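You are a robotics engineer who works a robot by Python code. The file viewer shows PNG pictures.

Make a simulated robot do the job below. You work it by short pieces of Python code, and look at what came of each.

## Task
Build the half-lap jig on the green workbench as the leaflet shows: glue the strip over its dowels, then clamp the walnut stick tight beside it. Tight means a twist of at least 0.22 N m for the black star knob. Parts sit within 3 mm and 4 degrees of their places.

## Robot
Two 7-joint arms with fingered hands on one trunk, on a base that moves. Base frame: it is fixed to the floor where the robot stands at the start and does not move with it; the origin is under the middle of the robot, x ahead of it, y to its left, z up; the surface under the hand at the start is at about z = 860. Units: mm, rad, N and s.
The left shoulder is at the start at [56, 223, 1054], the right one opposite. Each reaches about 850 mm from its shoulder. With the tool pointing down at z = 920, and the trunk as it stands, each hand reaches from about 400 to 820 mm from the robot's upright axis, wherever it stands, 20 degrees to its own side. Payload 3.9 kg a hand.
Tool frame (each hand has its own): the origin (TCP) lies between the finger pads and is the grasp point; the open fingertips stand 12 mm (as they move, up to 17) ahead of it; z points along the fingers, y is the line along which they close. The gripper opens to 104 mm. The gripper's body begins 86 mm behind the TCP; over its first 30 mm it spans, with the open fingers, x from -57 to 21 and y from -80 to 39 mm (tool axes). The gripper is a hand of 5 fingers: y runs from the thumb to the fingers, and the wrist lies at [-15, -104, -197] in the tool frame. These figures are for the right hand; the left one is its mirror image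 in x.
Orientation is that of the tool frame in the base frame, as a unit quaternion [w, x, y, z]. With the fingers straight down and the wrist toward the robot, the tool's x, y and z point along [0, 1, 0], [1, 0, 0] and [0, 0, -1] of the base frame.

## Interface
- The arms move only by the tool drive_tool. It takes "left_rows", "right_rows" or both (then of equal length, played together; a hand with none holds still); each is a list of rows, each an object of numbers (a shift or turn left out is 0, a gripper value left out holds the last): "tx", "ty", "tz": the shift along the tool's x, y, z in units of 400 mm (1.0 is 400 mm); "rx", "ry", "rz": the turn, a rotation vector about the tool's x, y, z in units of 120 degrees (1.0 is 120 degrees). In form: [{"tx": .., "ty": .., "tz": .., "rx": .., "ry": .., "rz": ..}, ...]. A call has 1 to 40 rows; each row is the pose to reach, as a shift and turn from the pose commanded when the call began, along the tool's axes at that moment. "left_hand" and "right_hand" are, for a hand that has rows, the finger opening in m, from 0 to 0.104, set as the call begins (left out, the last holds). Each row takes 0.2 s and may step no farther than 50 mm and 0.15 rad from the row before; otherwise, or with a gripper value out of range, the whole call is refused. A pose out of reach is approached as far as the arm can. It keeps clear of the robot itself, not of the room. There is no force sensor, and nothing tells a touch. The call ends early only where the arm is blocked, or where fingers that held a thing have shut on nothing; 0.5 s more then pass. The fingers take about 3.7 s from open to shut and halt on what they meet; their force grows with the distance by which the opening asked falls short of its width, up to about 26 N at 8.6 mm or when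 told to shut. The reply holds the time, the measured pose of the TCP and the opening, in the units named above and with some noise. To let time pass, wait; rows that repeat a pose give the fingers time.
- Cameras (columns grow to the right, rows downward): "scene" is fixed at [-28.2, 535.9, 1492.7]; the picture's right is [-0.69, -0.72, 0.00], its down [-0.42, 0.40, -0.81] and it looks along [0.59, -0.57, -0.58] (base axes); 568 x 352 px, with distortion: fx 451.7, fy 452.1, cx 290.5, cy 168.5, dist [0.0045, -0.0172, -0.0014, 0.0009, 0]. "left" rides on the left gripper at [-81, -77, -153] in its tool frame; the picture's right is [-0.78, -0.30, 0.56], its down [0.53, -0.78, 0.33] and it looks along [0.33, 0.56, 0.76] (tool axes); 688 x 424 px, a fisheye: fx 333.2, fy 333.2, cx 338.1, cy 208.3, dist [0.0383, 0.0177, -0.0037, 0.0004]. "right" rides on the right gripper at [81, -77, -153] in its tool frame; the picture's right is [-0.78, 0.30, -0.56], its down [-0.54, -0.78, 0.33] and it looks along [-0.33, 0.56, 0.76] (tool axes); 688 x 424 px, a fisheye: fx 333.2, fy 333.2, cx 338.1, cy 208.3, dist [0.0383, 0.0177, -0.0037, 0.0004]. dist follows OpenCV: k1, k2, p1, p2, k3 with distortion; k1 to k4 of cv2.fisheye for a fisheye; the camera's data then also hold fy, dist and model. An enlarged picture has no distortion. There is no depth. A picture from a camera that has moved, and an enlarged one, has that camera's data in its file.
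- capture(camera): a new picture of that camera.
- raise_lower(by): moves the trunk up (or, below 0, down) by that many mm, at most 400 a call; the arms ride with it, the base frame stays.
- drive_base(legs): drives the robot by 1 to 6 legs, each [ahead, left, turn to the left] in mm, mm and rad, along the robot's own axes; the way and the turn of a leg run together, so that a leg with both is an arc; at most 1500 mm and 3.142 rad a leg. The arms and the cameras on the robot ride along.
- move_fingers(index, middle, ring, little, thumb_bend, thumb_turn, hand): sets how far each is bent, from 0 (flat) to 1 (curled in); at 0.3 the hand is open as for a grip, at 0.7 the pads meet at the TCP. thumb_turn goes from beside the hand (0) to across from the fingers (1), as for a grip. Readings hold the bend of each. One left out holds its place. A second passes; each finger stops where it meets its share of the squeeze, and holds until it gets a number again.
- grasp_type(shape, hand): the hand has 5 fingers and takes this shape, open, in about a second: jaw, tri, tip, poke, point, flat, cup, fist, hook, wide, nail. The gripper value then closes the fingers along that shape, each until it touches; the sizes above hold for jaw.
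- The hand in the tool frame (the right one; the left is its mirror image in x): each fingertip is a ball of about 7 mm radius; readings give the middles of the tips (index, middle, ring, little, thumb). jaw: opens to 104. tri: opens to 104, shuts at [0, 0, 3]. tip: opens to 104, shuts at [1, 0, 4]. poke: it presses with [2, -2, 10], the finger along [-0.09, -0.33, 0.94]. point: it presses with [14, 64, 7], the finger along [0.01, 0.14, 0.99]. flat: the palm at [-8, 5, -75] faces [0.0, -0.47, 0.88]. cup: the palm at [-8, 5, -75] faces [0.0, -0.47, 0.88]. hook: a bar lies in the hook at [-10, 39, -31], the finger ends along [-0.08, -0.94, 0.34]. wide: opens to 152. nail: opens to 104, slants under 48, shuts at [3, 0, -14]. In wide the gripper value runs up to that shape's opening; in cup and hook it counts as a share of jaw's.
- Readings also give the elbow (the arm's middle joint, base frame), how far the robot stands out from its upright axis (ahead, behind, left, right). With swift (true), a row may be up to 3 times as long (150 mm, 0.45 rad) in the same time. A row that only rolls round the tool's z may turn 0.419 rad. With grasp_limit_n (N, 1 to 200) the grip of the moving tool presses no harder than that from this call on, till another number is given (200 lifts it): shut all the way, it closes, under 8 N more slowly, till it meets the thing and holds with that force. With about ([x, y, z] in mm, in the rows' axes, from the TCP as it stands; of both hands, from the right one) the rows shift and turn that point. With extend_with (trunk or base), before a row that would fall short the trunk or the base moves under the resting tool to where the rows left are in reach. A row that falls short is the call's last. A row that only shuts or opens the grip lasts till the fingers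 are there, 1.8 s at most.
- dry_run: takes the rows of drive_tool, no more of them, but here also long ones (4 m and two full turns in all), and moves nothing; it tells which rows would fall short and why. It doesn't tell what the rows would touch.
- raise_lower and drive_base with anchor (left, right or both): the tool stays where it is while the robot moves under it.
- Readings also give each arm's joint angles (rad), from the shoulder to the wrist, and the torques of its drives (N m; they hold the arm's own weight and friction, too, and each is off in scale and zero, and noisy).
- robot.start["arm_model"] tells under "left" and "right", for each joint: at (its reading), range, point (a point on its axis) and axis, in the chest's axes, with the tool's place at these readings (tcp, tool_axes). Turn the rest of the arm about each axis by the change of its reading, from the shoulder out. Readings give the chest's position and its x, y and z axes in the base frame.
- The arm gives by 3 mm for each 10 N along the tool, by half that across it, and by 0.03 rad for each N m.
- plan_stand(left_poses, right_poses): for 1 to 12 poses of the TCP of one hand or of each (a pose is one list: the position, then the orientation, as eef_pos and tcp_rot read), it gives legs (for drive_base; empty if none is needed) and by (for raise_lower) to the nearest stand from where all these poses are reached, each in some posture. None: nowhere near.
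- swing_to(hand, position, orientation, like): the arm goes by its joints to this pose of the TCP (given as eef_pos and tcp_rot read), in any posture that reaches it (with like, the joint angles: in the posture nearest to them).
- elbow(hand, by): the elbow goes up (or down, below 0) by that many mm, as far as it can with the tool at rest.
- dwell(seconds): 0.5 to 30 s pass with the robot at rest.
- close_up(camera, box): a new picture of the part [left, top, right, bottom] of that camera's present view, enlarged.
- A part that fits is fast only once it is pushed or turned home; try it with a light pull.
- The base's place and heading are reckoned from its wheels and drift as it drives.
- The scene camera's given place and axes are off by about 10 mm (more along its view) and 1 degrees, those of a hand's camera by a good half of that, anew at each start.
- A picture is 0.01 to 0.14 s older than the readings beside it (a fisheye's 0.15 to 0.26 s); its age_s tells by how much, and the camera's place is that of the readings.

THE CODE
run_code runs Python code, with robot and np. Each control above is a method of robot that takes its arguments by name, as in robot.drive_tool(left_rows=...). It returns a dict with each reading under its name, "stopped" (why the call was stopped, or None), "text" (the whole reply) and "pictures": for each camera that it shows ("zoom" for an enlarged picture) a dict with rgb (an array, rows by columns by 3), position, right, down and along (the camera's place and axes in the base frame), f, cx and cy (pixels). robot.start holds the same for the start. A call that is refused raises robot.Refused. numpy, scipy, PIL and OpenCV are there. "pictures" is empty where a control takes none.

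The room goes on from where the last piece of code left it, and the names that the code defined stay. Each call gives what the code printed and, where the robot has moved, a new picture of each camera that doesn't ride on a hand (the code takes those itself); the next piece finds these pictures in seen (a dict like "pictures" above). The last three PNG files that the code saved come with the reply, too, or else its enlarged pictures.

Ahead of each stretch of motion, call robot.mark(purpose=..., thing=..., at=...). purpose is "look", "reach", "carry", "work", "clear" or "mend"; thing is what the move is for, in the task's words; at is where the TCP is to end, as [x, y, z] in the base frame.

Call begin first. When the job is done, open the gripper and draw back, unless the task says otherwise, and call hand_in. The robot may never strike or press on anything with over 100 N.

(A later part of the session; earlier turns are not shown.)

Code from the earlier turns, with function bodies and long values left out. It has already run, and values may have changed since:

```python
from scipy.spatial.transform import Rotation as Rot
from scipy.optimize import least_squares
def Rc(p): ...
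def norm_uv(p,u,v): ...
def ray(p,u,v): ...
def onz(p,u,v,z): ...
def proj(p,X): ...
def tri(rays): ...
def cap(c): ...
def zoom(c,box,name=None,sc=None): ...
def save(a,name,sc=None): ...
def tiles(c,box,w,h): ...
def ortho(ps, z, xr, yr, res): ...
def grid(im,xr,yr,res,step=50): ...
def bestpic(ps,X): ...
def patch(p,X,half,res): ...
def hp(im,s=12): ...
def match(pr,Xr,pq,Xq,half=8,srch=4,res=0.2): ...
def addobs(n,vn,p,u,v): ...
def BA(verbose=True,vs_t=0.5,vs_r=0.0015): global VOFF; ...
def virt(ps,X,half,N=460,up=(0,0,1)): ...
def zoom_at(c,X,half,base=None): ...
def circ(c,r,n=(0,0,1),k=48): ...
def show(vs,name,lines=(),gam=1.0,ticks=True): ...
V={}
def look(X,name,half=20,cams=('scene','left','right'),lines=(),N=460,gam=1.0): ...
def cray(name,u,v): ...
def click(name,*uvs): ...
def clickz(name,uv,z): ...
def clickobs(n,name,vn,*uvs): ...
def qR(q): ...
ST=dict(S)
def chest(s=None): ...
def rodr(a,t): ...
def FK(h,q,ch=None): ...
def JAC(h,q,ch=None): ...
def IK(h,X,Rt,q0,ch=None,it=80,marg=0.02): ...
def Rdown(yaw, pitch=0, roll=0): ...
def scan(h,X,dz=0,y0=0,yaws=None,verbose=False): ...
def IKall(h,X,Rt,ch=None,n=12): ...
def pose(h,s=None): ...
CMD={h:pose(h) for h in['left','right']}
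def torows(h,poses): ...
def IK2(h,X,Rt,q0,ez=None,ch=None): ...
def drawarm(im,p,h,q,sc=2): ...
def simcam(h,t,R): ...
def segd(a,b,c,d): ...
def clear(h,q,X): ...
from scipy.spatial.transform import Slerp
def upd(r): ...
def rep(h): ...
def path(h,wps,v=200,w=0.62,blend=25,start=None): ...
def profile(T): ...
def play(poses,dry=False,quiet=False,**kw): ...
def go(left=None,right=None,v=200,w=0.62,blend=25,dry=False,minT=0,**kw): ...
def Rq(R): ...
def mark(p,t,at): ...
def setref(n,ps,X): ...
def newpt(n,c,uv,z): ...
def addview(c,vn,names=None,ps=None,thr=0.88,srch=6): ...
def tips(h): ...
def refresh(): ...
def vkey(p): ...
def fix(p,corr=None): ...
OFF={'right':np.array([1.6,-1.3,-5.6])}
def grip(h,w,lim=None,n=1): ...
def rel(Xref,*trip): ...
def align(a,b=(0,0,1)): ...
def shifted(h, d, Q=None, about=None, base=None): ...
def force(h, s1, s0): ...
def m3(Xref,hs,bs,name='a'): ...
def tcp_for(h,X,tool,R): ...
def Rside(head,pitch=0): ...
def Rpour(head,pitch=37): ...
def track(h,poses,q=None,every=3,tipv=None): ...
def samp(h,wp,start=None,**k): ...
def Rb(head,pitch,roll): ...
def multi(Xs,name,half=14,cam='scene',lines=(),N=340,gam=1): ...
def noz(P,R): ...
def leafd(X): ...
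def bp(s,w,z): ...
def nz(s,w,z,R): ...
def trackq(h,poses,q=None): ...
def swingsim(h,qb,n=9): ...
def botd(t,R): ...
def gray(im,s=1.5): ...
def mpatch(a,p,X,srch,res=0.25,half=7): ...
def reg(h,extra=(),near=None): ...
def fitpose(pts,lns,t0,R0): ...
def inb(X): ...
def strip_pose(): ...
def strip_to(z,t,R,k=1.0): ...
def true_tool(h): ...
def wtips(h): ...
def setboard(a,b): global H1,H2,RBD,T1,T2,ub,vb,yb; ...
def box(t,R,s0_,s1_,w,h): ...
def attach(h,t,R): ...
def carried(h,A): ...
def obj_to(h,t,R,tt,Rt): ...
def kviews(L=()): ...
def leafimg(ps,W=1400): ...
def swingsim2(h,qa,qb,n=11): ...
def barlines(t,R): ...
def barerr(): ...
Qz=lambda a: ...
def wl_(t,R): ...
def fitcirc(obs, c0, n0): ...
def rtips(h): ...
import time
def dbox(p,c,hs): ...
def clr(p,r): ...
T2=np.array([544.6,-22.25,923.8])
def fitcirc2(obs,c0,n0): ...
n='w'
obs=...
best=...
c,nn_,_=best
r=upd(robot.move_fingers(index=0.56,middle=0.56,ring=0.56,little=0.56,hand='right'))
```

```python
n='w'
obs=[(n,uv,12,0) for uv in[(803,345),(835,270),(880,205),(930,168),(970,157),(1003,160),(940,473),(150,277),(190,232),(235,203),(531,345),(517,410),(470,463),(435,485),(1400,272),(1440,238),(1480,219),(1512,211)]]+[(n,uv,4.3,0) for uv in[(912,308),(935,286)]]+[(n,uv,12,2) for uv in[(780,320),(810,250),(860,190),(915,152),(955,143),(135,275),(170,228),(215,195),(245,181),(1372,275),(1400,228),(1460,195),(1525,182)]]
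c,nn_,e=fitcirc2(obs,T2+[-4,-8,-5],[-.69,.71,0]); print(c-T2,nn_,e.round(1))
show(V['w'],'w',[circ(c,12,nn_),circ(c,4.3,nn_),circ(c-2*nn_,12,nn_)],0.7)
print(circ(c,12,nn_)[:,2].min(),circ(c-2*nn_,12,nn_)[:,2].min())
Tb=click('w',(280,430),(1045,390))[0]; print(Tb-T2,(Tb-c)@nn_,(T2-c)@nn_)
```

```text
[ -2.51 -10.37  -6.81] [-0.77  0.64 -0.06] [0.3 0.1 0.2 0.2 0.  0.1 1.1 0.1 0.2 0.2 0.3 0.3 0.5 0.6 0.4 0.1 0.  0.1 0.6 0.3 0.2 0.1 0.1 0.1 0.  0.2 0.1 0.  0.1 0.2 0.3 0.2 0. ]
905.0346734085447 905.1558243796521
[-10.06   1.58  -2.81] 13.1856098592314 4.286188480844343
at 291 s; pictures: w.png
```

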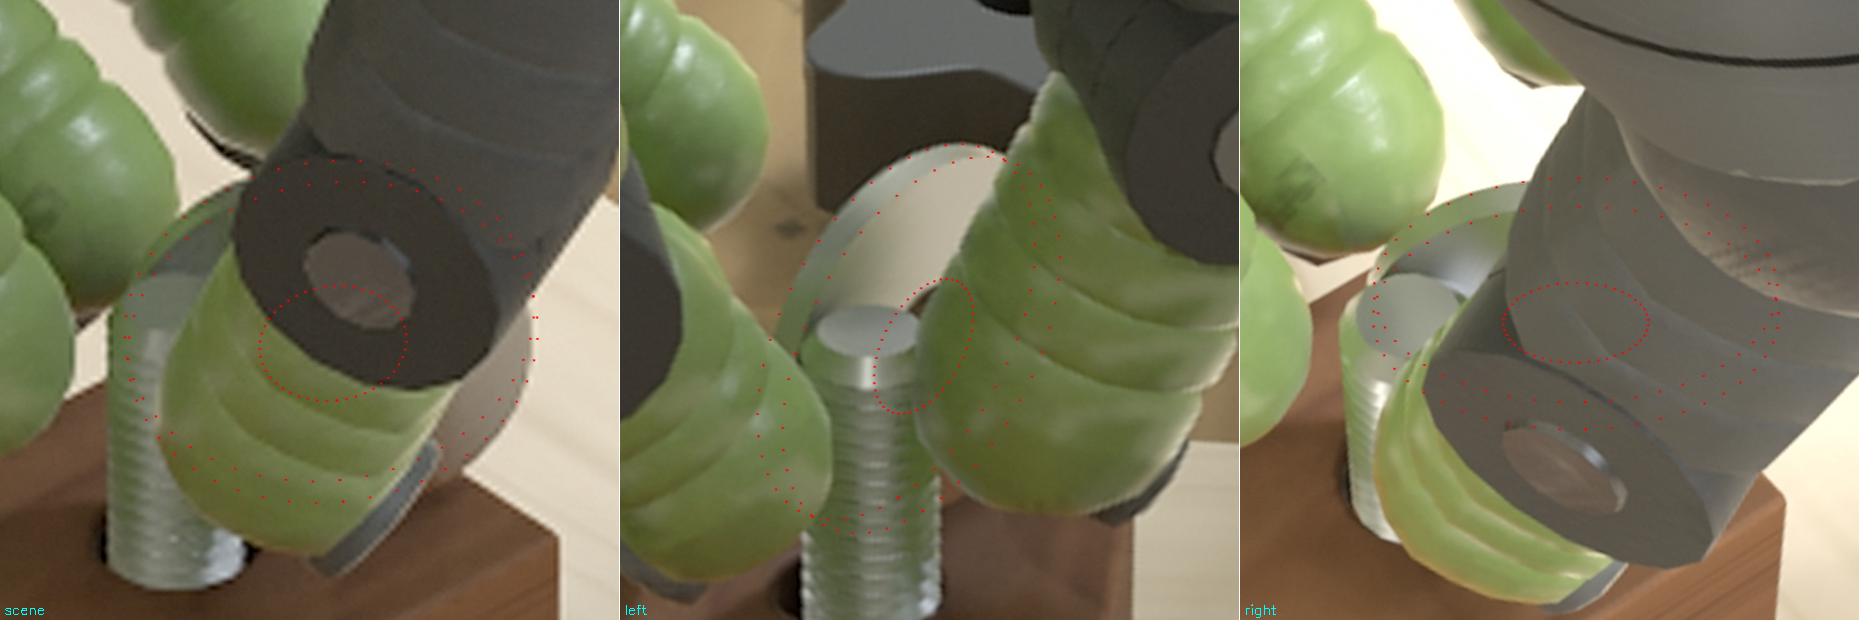

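```python
nS=np.array([-0.75,0.66,0]);nS/=np.linalg.norm(nS); eS=np.array([nS[1],-nS[0],0]); cS=T2+[-2.7,-9.9,-6.2]-nS
t0,R0=CMD['right']
play({'right':[(t0,R0)]*3},right_hand=0.026,grasp_limit_n=9); print(ST['right_fingertips'])
reg('right');reg('left')
look(T2+[-3,-8,-5],'w',30,lines=[T2,circ(cS+nS,12,nS)],N=620,gam=0.8)
```

```text
t=291.9 right [545.7 -20.  930.4] err [ 2.08 -1.19 -0.55] [-0.18  0.09  0.06] open 27.1 q [ 1.69  0.41 -1.27  1.8   0.98 -1.58  1.12] elbow [365.9, -337.3, 1044.8]
[[5.7, 19.2, 5.3], [-11.2, 20.6, 4.1], [-28.0, 20.8, 0.7], [-42.0, 23.7, -11.8], [-0.3, -20.8, 3.5]]
right marks 59 good 56 med 0.11 [0.04 0.02 0.09] [-0.22 -0.36  0.23] span [ 367. -543.] [892. 262.]
left marks 34 good 31 med 0.14 [0.03 0.01 0.06] [-2.3  -0.41  0.98] span [ 396. -251.] [884. 410.]
at 292 s; pictures: scene, w.png
```

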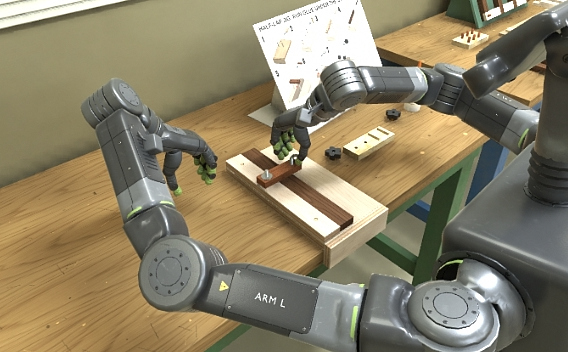

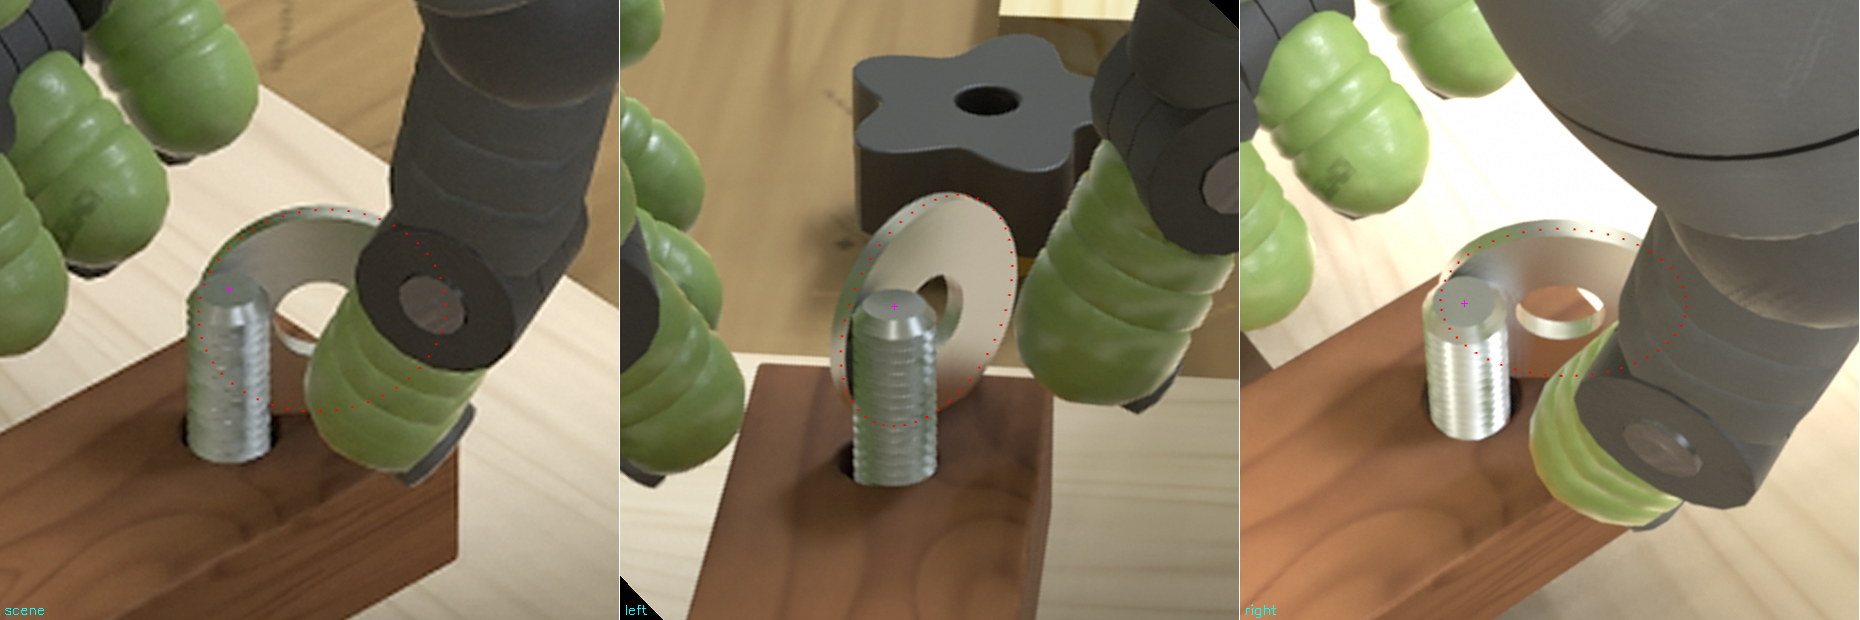

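```python
n='w'
obs=[(n,uv,12,0) for uv in[(1018,265),(1005,215),(960,197),(900,235),(870,285),(990,350),(945,402),(1455,275),(1500,245),(1560,236),(1630,243),(220,268),(270,227),(320,217),(365,222)]]+[(n,uv,4.3,0) for uv in[(1516,305),(1560,286),(1603,307),(1562,339),(272,318),(305,357),(320,280),(962,295),(945,274)]]
c,nn_,e=fitcirc2(obs,cS+nS,nS); print(c-T2,nn_,e.round(1))
nS=np.r_[nn_[:2],0];nS/=np.linalg.norm(nS); eS=np.array([nS[1],-nS[0],0]); cS=c-nS
Tb=click('w',(382,395),(1092,330),(1607,452)); print(Tb[0]-T2,Tb[1],rtips('right')[4]-T2,wtips('right')[4]-T2)
```

```text
[-3.32 -8.99 -5.98] [-0.78  0.63 -0.02] [0.4 0.3 0.1 0.  0.1 0.1 0.5 0.1 0.3 0.2 0.6 0.3 0.  0.2 0.2 0.2 0.1 0.  0.1 0.3 0.7 0.  0.1 0.2]
[-19.17  -1.18  -3.3 ] [0.17739404122144078, 0.6329306650121177, 0.5181242718341428] [-17.97  -2.68  -2.52] [-17.88  -2.91  -2.37]
at 292 s; pictures: none, as the robot has not moved
```

```python
t0,R0=CMD['right']; Tb=Tb[0] if isinstance(Tb,tuple) else Tb
yawS=np.degrees(np.arctan2(-nS[1],-nS[0]))
Tb2=cS+21.5*nS-4.0*eS; Tb2[2]=921.5; print(Tb2-T2,yawS)
ps=[shifted('right',(Tb2-Tb)*s+np.array([-3,0,3])*np.sin(np.pi*s),Qz((yawS-10)*s),Tb) for s in profile(1.5)]
track('right',ps)
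play({'right':ps})
reg('right');reg('left'); print((rtips('right')-cS)@np.c_[eS,nS,[0,0,1]],(wtips('right')-cS)@np.c_[eS,nS,[0,0,1]])
look(T2+[-3,-8,-3],'w',36,lines=[T2,circ(cS+nS,12,nS)]+[x for x in rtips('right')],N=620,gam=0.8)
```

```text
[-21.8    0.74  -2.3 ] -38.79560863648717
0 [543. -20. 932.] [ 1.75  0.42 -1.35  1.8   1.   -1.57  1.21] 0.0 elb [ 367. -334. 1060.] wr [ 437.  -47. 1127.] cam [ 456.   53. 1083.] 
3 [539. -26. 934.] [ 1.94  0.36 -1.56  1.77  1.11 -1.63  1.59] 0.0 elb [ 367. -315. 1115.] wr [ 430.  -19. 1130.] cam [ 479.   70. 1086.] 
6 [536. -32. 933.] [ 2.09  0.26 -1.74  1.69  1.27 -1.68  1.92] 0.0 elb [ 363. -284. 1158.] wr [ 435.    9. 1129.] cam [ 510.   79. 1085.] 
8 [535. -34. 932.] [ 2.14  0.2  -1.83  1.64  1.37 -1.69  2.05] 0.0 elb [ 360. -266. 1176.] wr [ 442.   22. 1127.] cam [ 527.   79. 1084.] 
t=294.0 right [536.  -34.8 932.2] err [ 0.54 -0.85  0.25] [-0.06 -0.18 -0.02] open 27.1 q [ 1.95  0.22 -1.59  1.64  1.18 -1.9   1.99] elbow [372.1, -274.3, 1121.9]
right marks 42 good 41 med 0.07 [ 1.18 -0.66 -1.53] [-1.63  1.76 -0.96] span [ 381. -498.] [885. 163.]
left marks 33 good 32 med 0.14 [0.04 0.02 0.06] [-2.27 -0.36  1.08] span [ 396. -251.] [884. 410.]
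[[ -0.35 -18.06   4.19]
 [-17.26 -19.43   5.39]
 [-34.06 -19.55   8.78]
 [-48.08 -22.19  21.32]
 [ -6.34  21.97   5.16]] [[  2.1  -17.6    3.84]
 [-14.74 -19.57   5.06]
 [-31.53 -20.29   8.45]
 [-45.43 -23.41  21.  ]
 [ -5.31  22.2    4.77]]
at 294 s; pictures: scene, w.png
```

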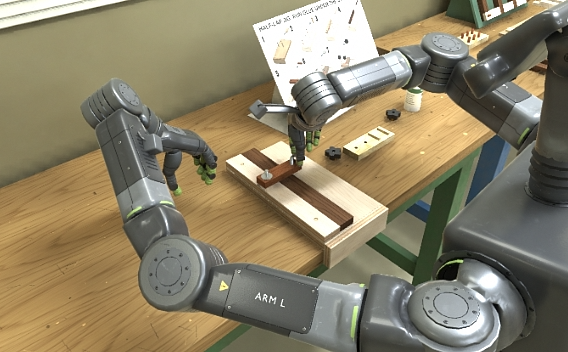

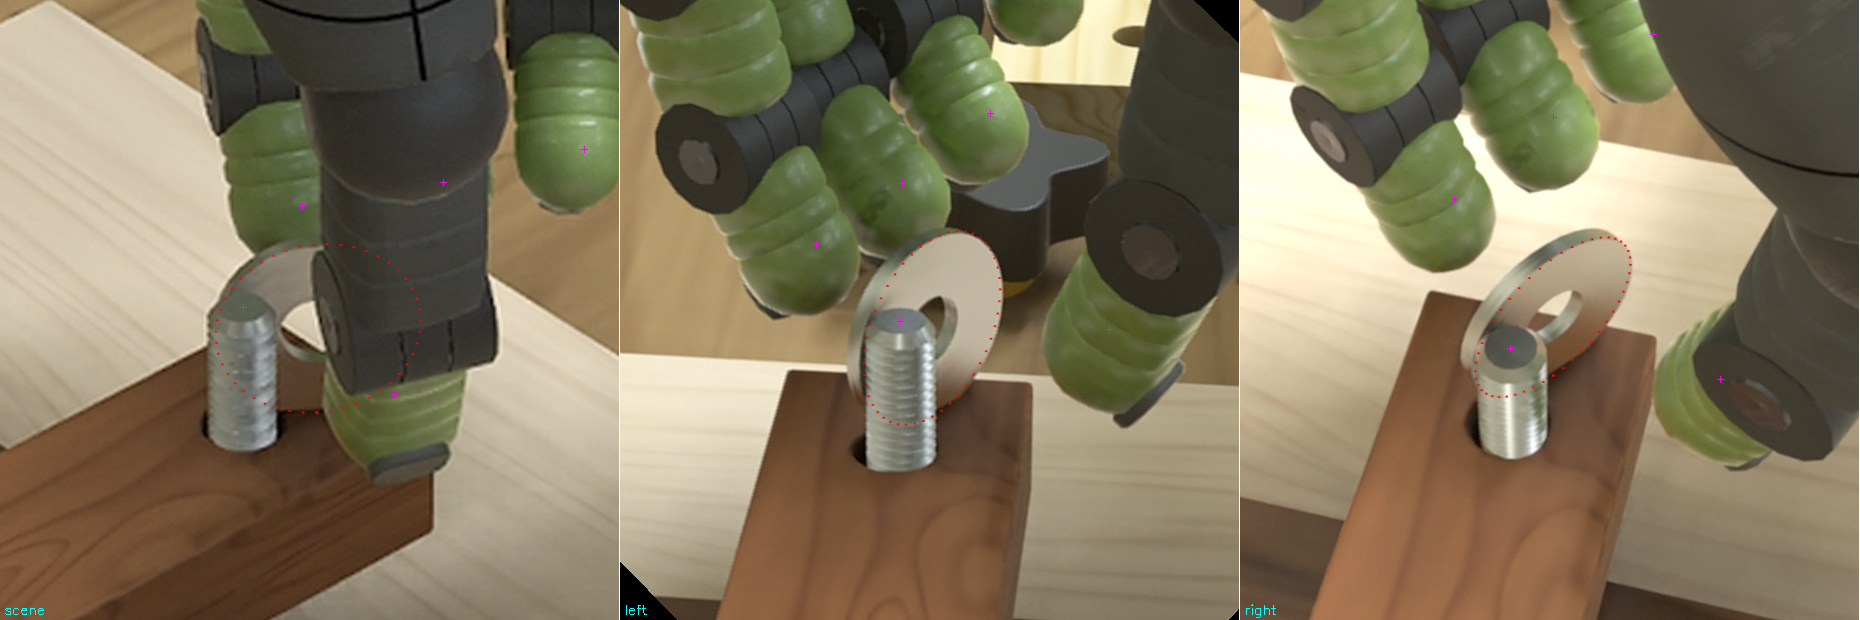

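```python
p_=shifted('right',-1.5*nS+0.3*eS+[0,0,-1.5])
play({'right':[p_]*2},right_hand=0.016,grasp_limit_n=4)
grip('right',0.0,4)
reg('right');reg('left')
look(T2+[-3,-8,-3],'w',30,lines=[T2,circ(cS+nS,12,nS)],N=620,gam=0.8)
```

```text
t=294.9 right [537.7 -36.2 929.8] err [ 0.88 -1.55 -0.65] [-0.11 -0.08 -0.02] open 18.1 q [ 1.98  0.22 -1.63  1.64  1.21 -1.86  2.  ] elbow [371.1, -274.5, 1128.5]
t=296.4 right [538.1 -36.5 929.6] err [ 1.28 -1.85 -0.85] [-0.11 -0.08 -0.02] open 0.0 q [ 1.98  0.22 -1.63  1.64  1.21 -1.86  2.  ] elbow [371.1, -274.5, 1128.5]
[[6.0, 5.4, 4.5], [-11.1, 4.1, 4.0], [-27.7, 0.1, 1.3], [-43.6, 1.9, -11.8], [-0.2, -6.2, 2.4]] [0.69, 0.71, 0.72, 0.72, 0.7, 1.0]
right marks 43 good 43 med 0.08 [ 0.08 -0.06  0.08] [-1.3  -1.96 -1.95] span [ 381. -498.] [881. 165.]
left marks 35 good 33 med 0.14 [0.03 0.01 0.05] [-2.27 -0.23  1.13] span [ 396. -251.] [884. 410.]
at 296 s; pictures: scene, w.png
```

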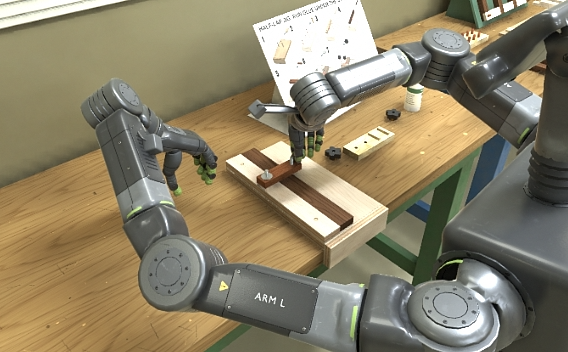

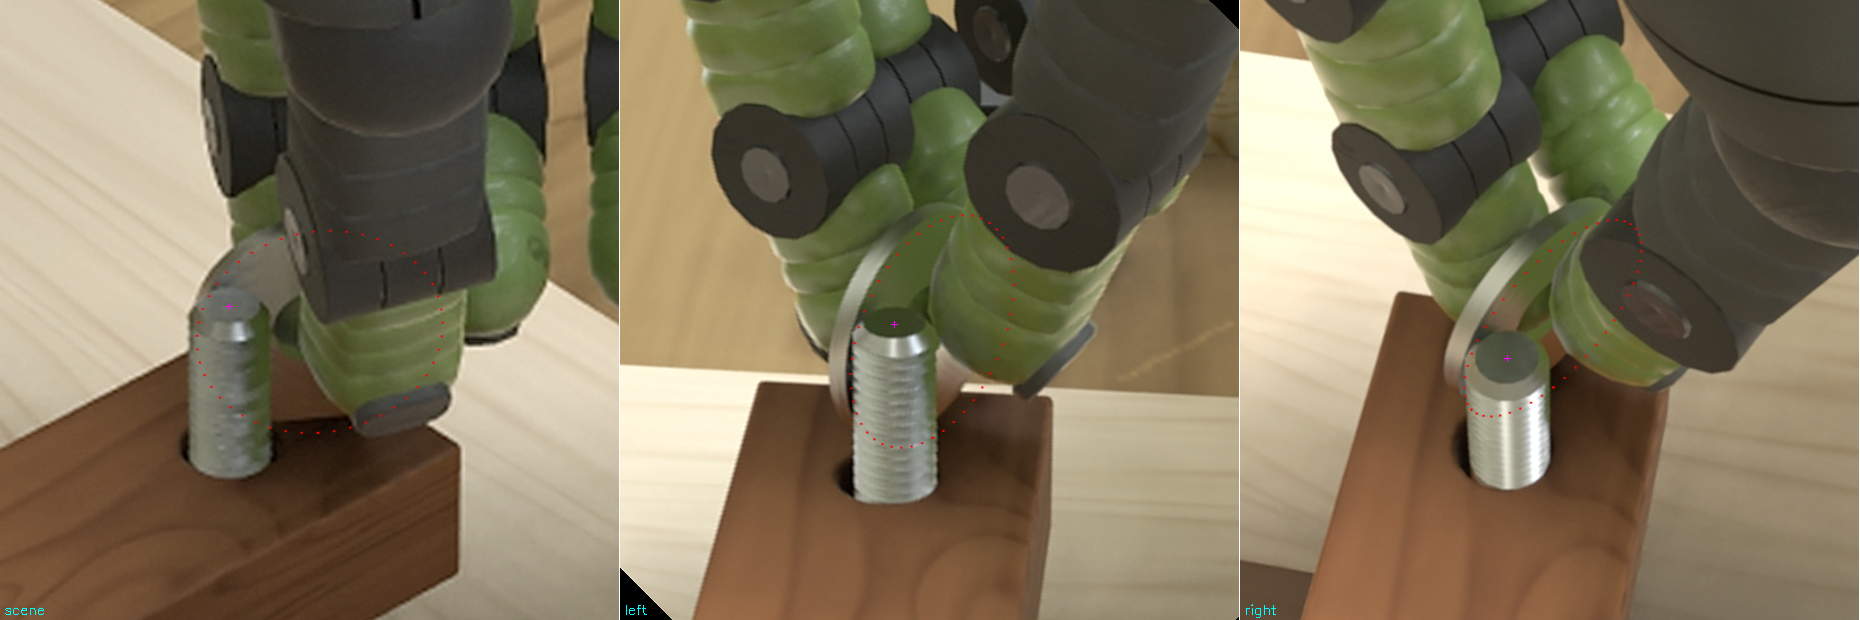

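```python
cW=cS-0.8*nS; RWs=np.c_[eS,np.cross(nS,eS),nS]; AW=attach('right',cW,RWs)
t0,R0=CMD['right']; R1=Rdown(-8,22)
Cl=bp(92,-120,11.6+3); print(Cl)
tgt=shifted('right',Cl-cW,R1@R0.T,cW)
sl=Slerp([0,1],Rot.from_matrix([R0,R1]))
wp=[(t0-3*nS-3*eS+[0,0,9],R0),(t0+[-14,-32,10],sl(0.35).as_matrix()),(tgt[0]+[0,0,14],R1),tgt]
mark('mend','washer',tgt[0])
go(right=wp,v=70,blend=8)
reg('right');reg('left'); cW,RWs=carried('right',AW); print(cW-Cl,circ(cW,12,RWs[:,2])[:,2].min()-871.6,rtips('right')[:,2]-871.6)
look(cW,'w',36,lines=[circ(cW+RWs[:,2],12,RWs[:,2])],N=620,gam=0.8)
```

```text
[483.25 -69.08 886.2 ]
t=298.5 right [484.1 -75.  898.1] err [ 1.17 -2.33  0.04] [ 0.08  0.07 -0.11] open 0.0 q [ 1.89  0.52 -1.55  1.79  1.47 -1.59  1.4 ] elbow [347.4, -366.6, 1098.0]
right marks 39 good 35 med 0.14 [0.04 0.15 0.28] [ 0.78 -3.84 -1.02] span [ 372. -566.] [885. 113.]
left marks 32 good 29 med 0.15 [0.03 0.01 0.07] [-2.3  -0.41  1.02] span [ 396. -250.] [884. 410.]
[-0.57 -0.61  1.87] 5.434075751544356 [16.87 15.94 19.92 31.37 21.5 ]
at 299 s; pictures: scene, w.png
```

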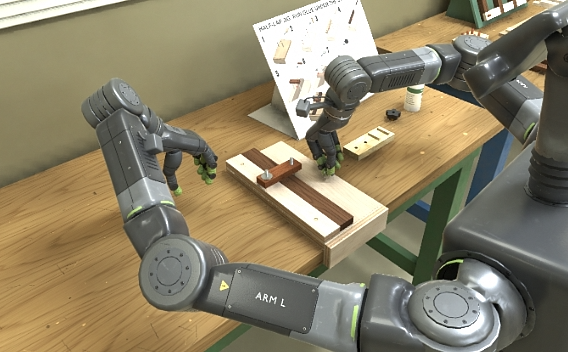

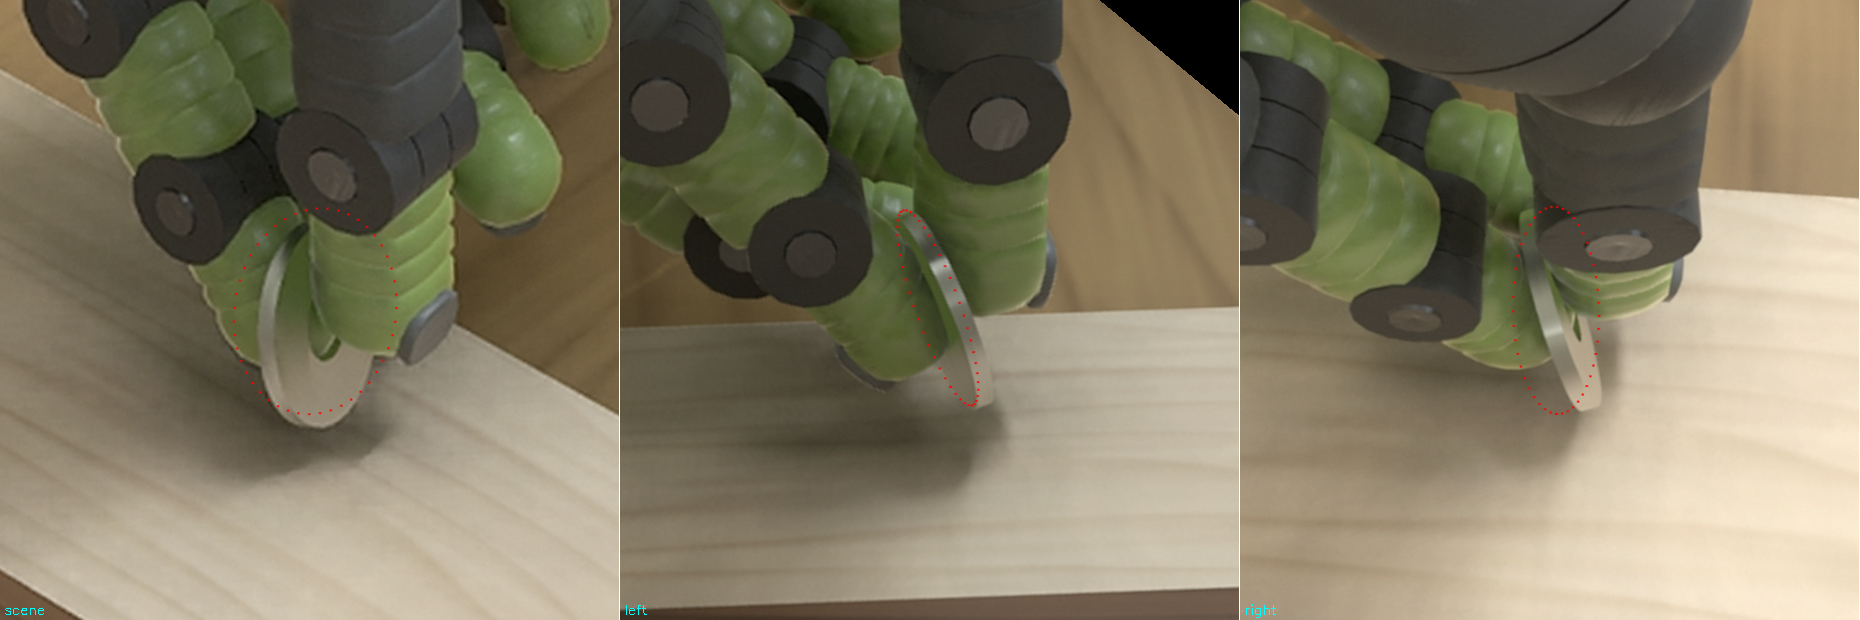

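```python
t0,R0=CMD['right']
play({'right':[(t0+[0,0,-2.5],R0),(t0+[0,0,-4.3],R0)]})
play({'right':[(t0+[0,0,-4.3],R0),(t0+[1,0,-3],R0),(t0+[3,0,-1.5],Rdown(-8,20)),(t0+[5,0,0],Rdown(-8,17)),(t0+[6,0,8],Rdown(-6,11)),(t0+[6,2,18],Rdown(-3,4)),(t0+[6,3,24],Rdown(0,0))]},right_hand=0.04,grasp_limit_n=10)
upd(robot.grasp_type(shape='nail',hand='right')); print(ST['right_fingertips'])
reg('right');reg('left')
look(bp(100,-120,10),'w',50,N=620)
```

```text
t=299.4 right [483.1 -74.3 894.7] err [ 0.17 -1.63  0.94] [-0.01  0.14 -0.17] open 0.0 q [ 1.9   0.52 -1.57  1.79  1.47 -1.57  1.41] elbow [345.8, -369.4, 1098.3]
t=302.6 right [490.6 -69.2 922.4] err [1.67 0.47 0.34] [ 0.    0.32 -0.16] open 42.5 q [ 1.96  0.57 -1.59  2.05  1.15 -1.52  1.49] elbow [336.6, -380.9, 1114.5]
[[-1.0, 58.2, 2.3], [-9.1, -4.3, -45.3], [-25.0, -7.8, -50.1], [-35.5, -9.0, -57.1], [-0.9, -59.0, 2.1]]
right marks 45 good 43 med 0.08 [ 0.01 -0.02  0.04] [-0.48 -0.97 -0.1 ] span [ 371. -424.] [892. 262.]
left marks 37 good 32 med 0.15 [0.02 0.01 0.06] [-2.33 -0.42  0.98] span [ 396. -251.] [884. 410.]
at 304 s; pictures: scene, w.png
```

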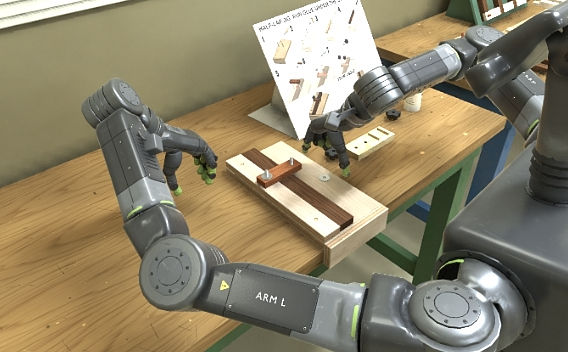

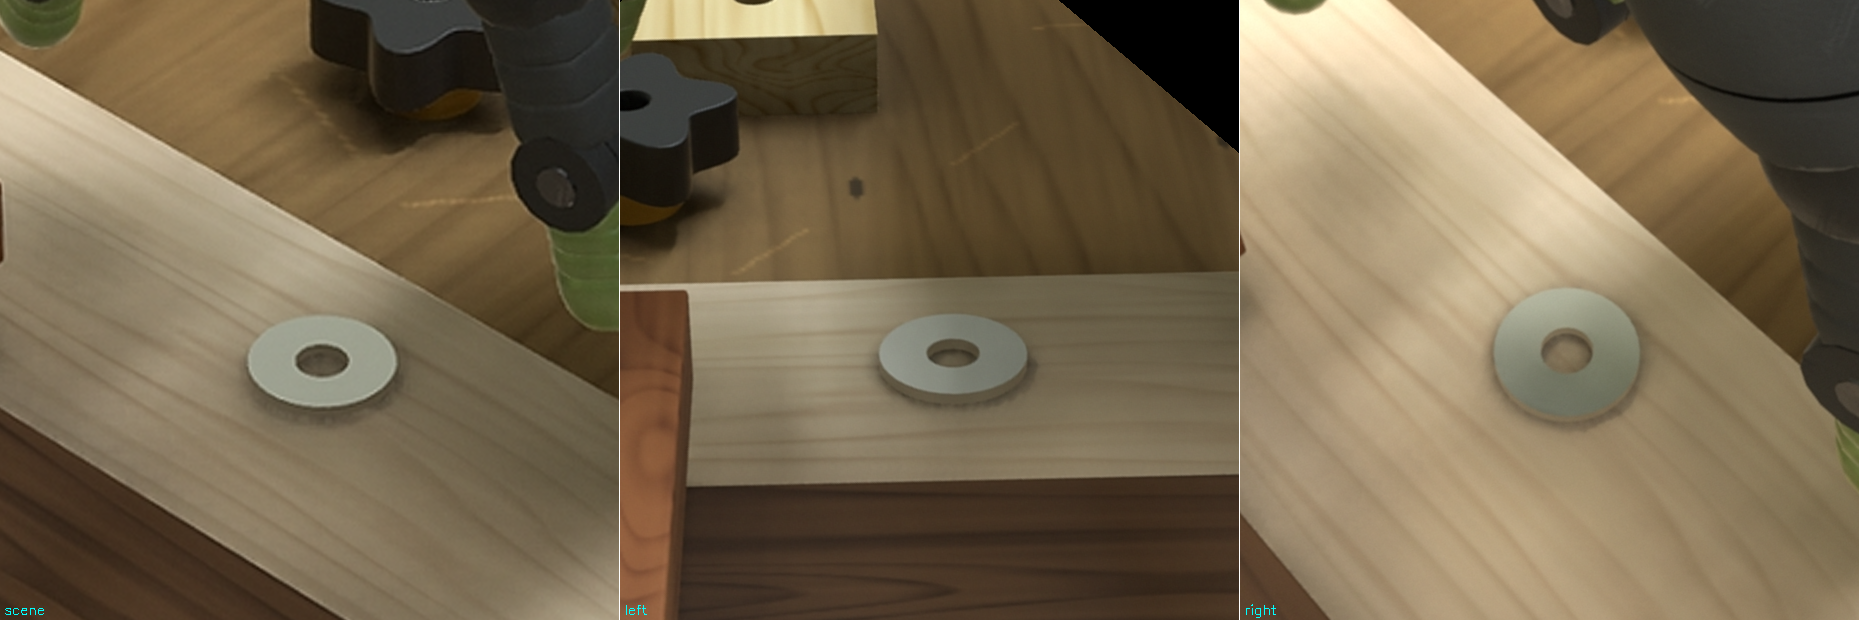

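```python
W3,e=click('w',(322,361),(953,353),(1567,351)); print(W3,e); W3[2]=873.6
OFF['right']=np.array([0.5,-1.5,-6.0])
Rn=Rdown(0)
Hn=np.array([W3[0]-0.5,W3[1]+1.5-1.5,895.])
mark('mend','washer',Hn)
go(right=[(Hn,Rn)],minT=2.4,right_hand=0.034,grasp_limit_n=10); print(ST['right_fingertips'])
reg('right');reg('left'); print(rtips('right')-W3,wtips('right')-W3)
look(W3+[0,0,12],'w',45,N=620,lines=[x for x in rtips('right')])
```

```text
[487.51 -69.03 873.41] [0.5538724415468792, 0.05470935413183399, 0.5395332942790665]
t=307.0 right [486.7 -70.3 893.7] err [-0.31 -1.27 -1.3 ] [ 0.    0.32 -0.16] open 33.7 q [ 1.92  0.58 -1.64  2.08  1.08 -1.49  1.54] elbow [336.6, -387.7, 1104.7]
[[1.6, 24.2, -13.1], [-9.3, -3.5, -46.8], [-25.2, -6.7, -54.7], [-36.2, -9.1, -62.6], [2.1, -24.6, -15.2]]
right marks 38 good 36 med 0.09 [-0.05 -0.05  0.21] [-0.29 -1.98 -1.06] span [ 367. -494.] [885. 235.]
left marks 36 good 30 med 0.18 [0.03 0.   0.07] [-2.29 -0.43  1.02] span [ 396. -250.] [884. 410.]
[[ 23.97  -1.24  27.06]
 [ -3.57 -12.06  60.92]
 [ -6.77 -27.95  68.84]
 [ -9.16 -38.94  76.75]
 [-24.82  -0.6   29.44]] [[ 24.66   0.16  29.15]
 [ -2.91 -10.66  62.98]
 [ -6.15 -26.56  70.86]
 [ -8.57 -37.57  78.75]
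 [-24.12   0.94  31.53]]
at 307 s; pictures: scene, w.png
```

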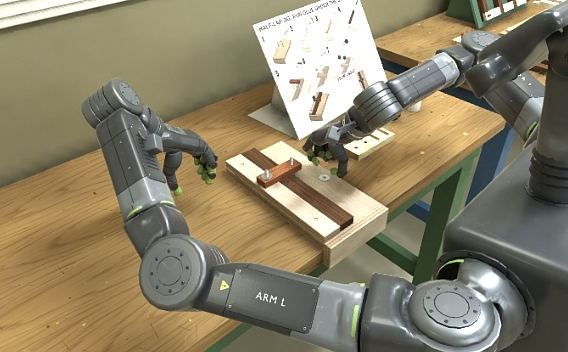

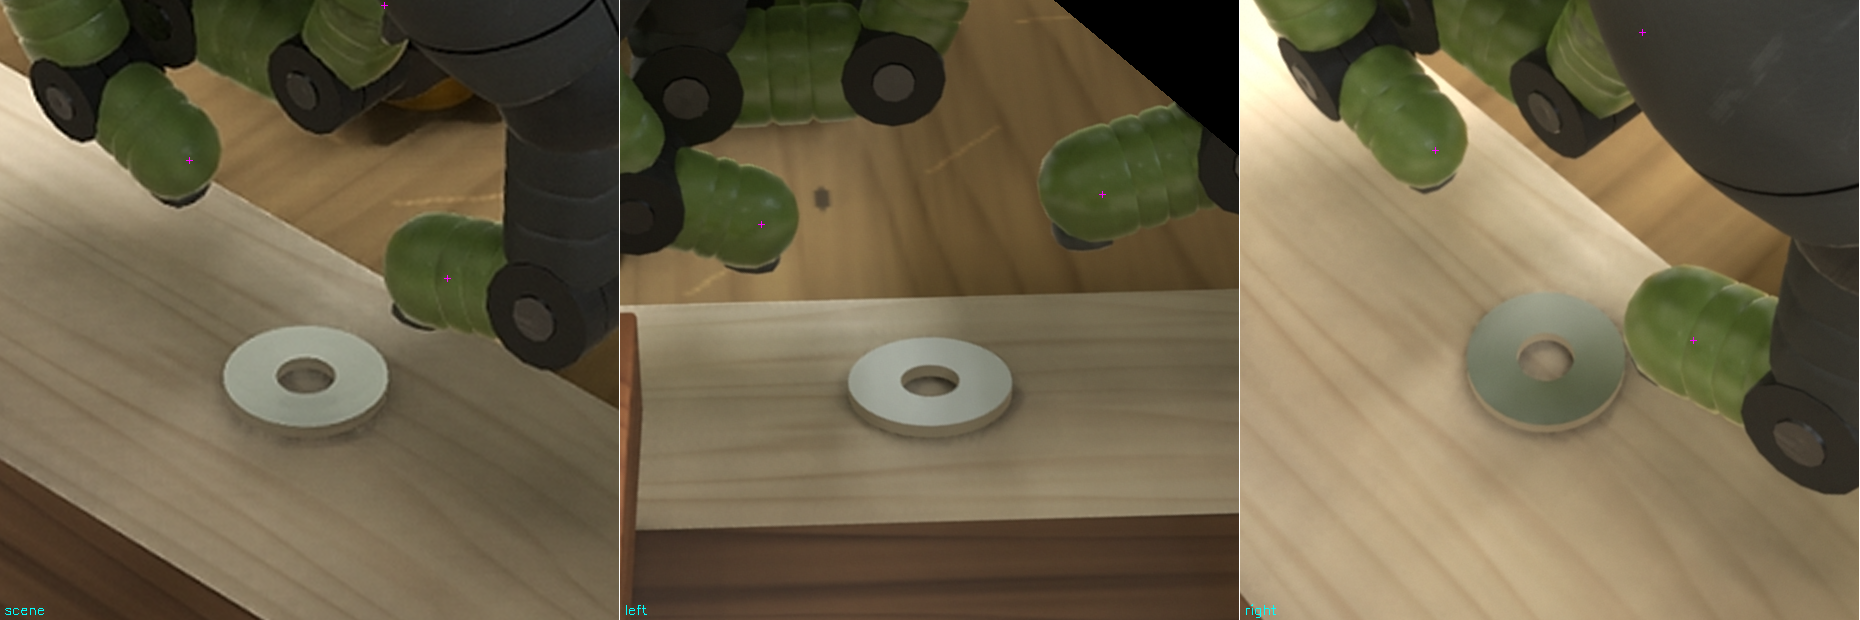

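```python
print(click('w',(178,152),(755,212),(1425,141))[0]-W3, click('w',(440,264),(1092,182),(1680,320))[0]-W3)
s0=dict(ST)
go(right=[shifted('right',[0,0.3,-20.5])],v=35); print(ST['right_fingertips'],force('right',ST,s0))
reg('right');reg('left'); print((rtips('right')-W3)[[0,4]],(wtips('right')-W3)[[0,4]])
look(W3+[0,0,4],'w',34,N=620,lines=[x for x in rtips('right')])
```

```text
[24.73  0.05 29.4 ] [-23.07  -0.56  31.46]
t=308.3 right [487.3 -69.1 875.6] err [ 0.29 -0.37  1.1 ] [-0.    0.32 -0.16] open 33.7 q [ 1.88  0.58 -1.66  2.09  1.03 -1.47  1.56] elbow [341.1, -384.8, 1092.4]
[[1.6, 24.2, -13.1], [-9.3, -3.5, -46.8], [-25.2, -6.7, -54.7], [-36.2, -9.1, -62.6], [2.1, -24.6, -15.2]] [-0.24 -0.2   0.43]
right marks 31 good 29 med 0.09 [ 0.   -0.07 -0.05] [-0.49 -1.7  -0.71] span [ 371. -409.] [885. 103.]
left marks 36 good 31 med 0.17 [0.03 0.   0.06] [-2.26 -0.35  0.94] span [ 396. -250.] [884. 410.]
[[ 24.57  -0.04   8.96]
 [-24.22   0.6   11.34]] [[ 25.38   1.38  10.65]
 [-23.41   1.96  13.07]]
at 308 s; pictures: scene, w.png
```

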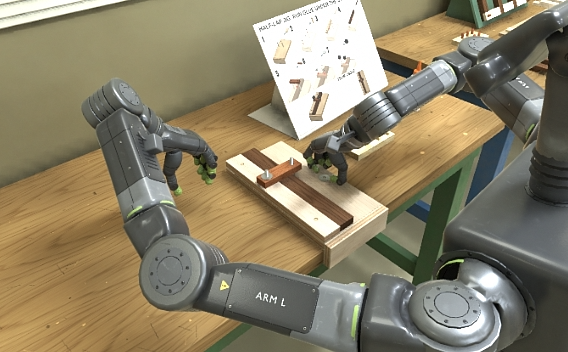

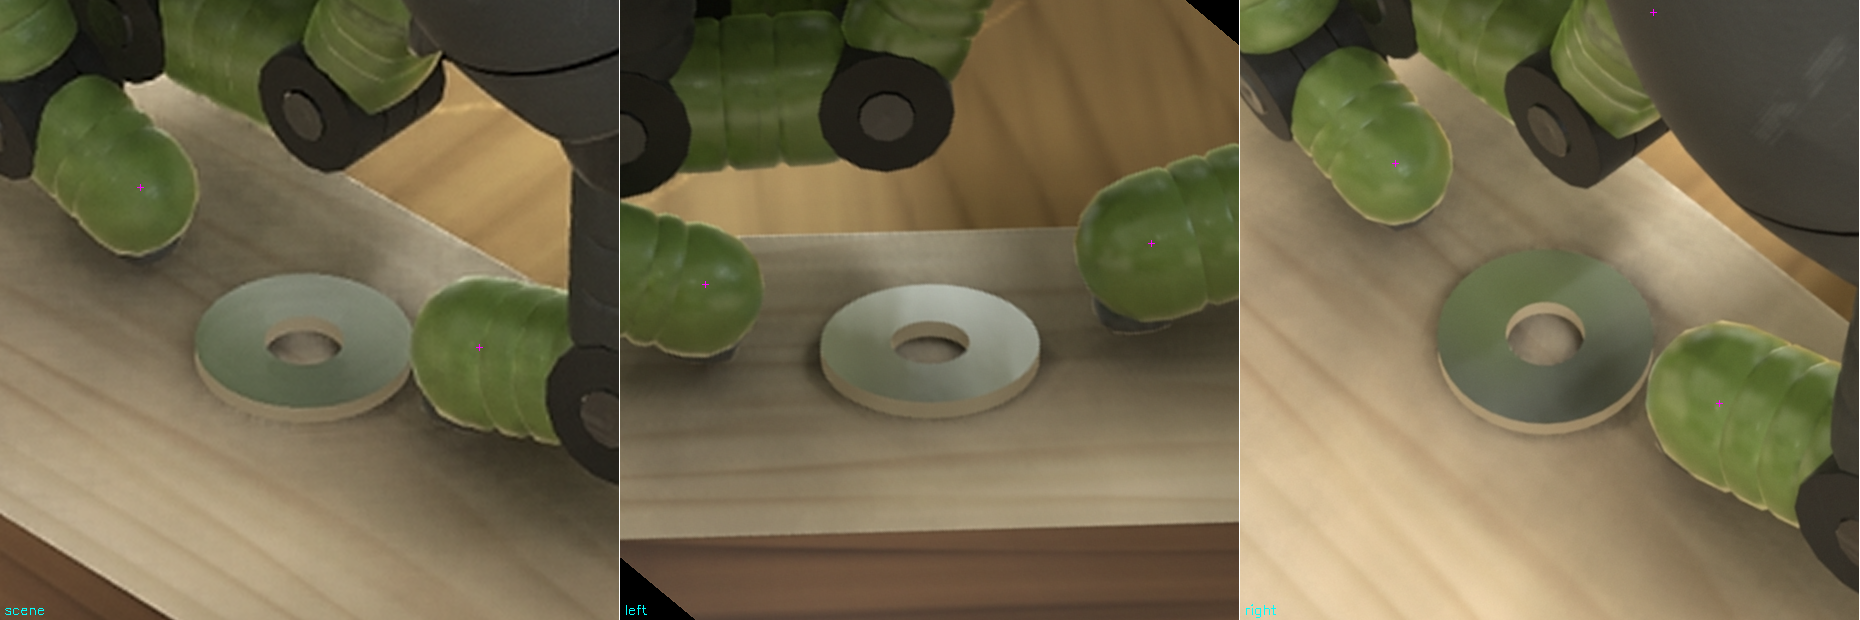

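```python
print(click('w',(140,190),(700,290),(1392,163))[0]-W3, click('w',(483,350),(1150,245),(1722,397))[0]-W3)
s0=dict(ST)
t0,R0=CMD['right']
play({'right':[(t0+[-0.3,-0.4,-2.2],R0),(t0+[-0.3,-0.4,-4.2],R0)]}); print(ST['right_fingertips'],force('right',ST,s0))
reg('right');reg('left'); print((rtips('right')-W3)[[0,4]],(wtips('right')-W3)[[0,4]])
look(W3+[0,0,4],'w',30,N=620,gam=0.75)
```

```text
[25.11 -0.33  8.19] [-24.03  -0.34  10.56]
t=308.8 right [485.8 -69.2 872.1] err [-0.91 -0.07  1.8 ] [ 0.08  0.24 -0.16] open 34.1 q [ 1.88  0.58 -1.67  2.09  1.02 -1.47  1.57] elbow [341.2, -385.5, 1088.3]
[[1.2, 23.7, -14.4], [-9.3, -3.5, -46.8], [-25.2, -6.7, -54.7], [-36.2, -9.1, -62.6], [2.1, -24.6, -15.2]] [ 1.45 -0.23  1.46]
right marks 31 good 28 med 0.08 [-0.   -0.05 -0.15] [-0.84 -2.24 -1.24] span [ 371. -409.] [862. 103.]
left marks 36 good 31 med 0.18 [0.04 0.01 0.05] [-2.2  -0.24  1.12] span [ 396. -250.] [884. 410.]
[[ 22.55  -0.56   6.8 ]
 [-25.74   0.48   7.81]] [[ 23.42   1.52   8.94]
 [-24.88   2.45  10.01]]
at 309 s; pictures: scene, w.png
```

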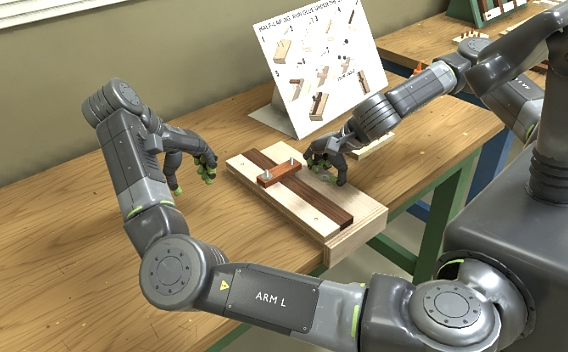

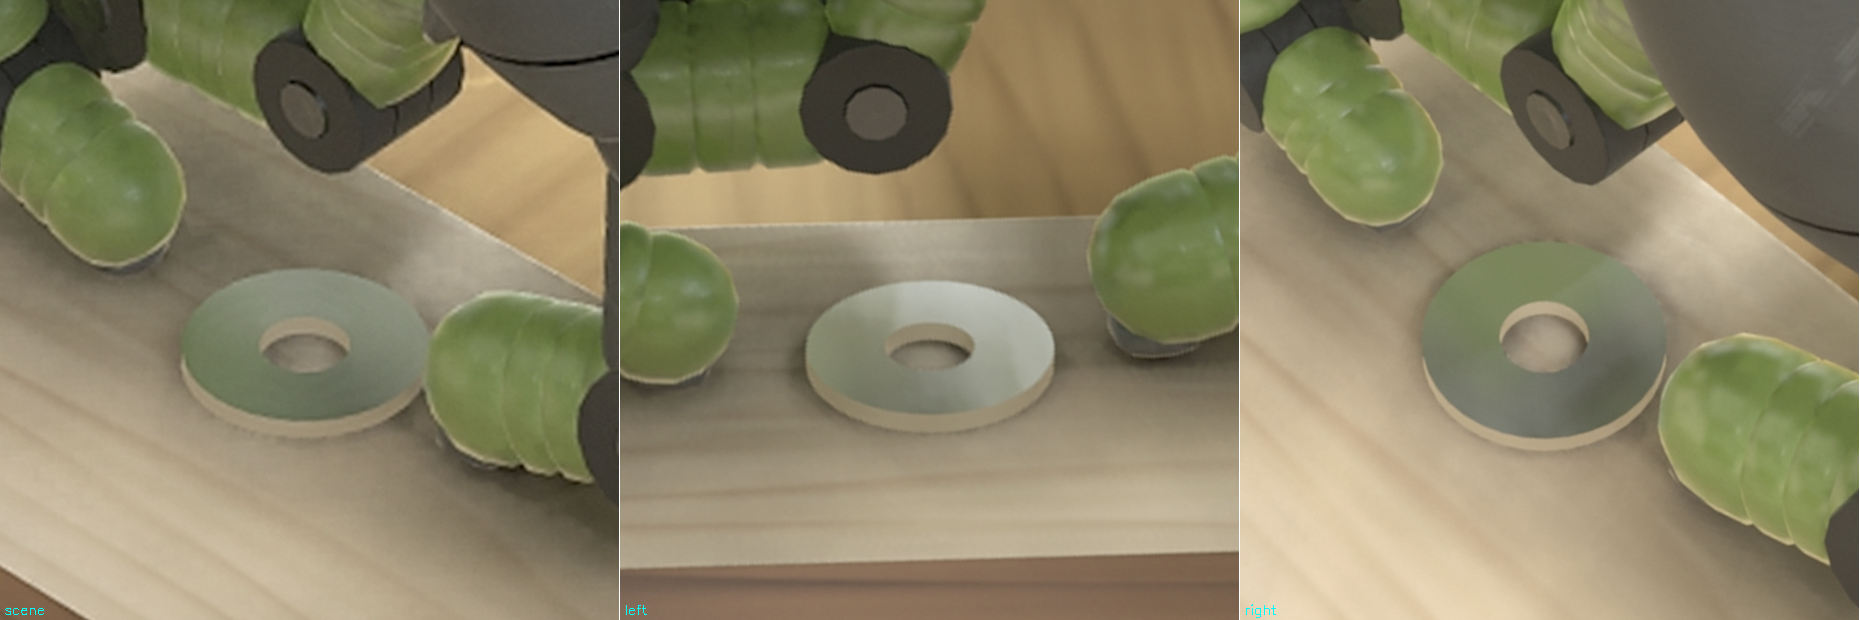

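```python
play({'right':[shifted('right',[0,0,-1.3])]},quiet=True); print(ST['right_fingertips'],force('right',ST,s0))
grip('right',0.0,5); print(force('right',ST,s0))
reg('right');reg('left')
look(W3+[0,0,4],'w',26,N=620,gam=0.75)
```

```text
[[1.2, 23.7, -14.4], [-9.3, -3.5, -46.8], [-25.2, -6.7, -54.7], [-36.2, -9.1, -62.6], [2.1, -24.6, -15.2]] [1.68 0.31 1.76]
t=310.9 right [486.2 -69.6 871.6] err [-0.51 -0.47  2.6 ] [ 0.32  0.16 -0.08] open 16.8 q [ 1.87  0.58 -1.67  2.09  1.01 -1.47  1.57] elbow [341.2, -385.5, 1088.3]
[[3.7, 16.0, -14.2], [-8.8, -4.9, -53.7], [-23.5, -6.9, -59.4], [-36.0, -7.9, -66.0], [3.2, -17.3, -15.8]] [0.73, 0.96, 0.98, 0.99, 0.5, 1.0]
[2.93 0.46 2.62]
right marks 31 good 27 med 0.08 [ 0.01  0.11 -0.01] [-0.05 -1.07 -0.92] span [ 371. -409.] [862. 103.]
left marks 36 good 31 med 0.17 [0.03 0.01 0.06] [-2.4  -0.47  1.03] span [ 396. -250.] [884. 410.]
at 311 s; pictures: scene, w.png
```

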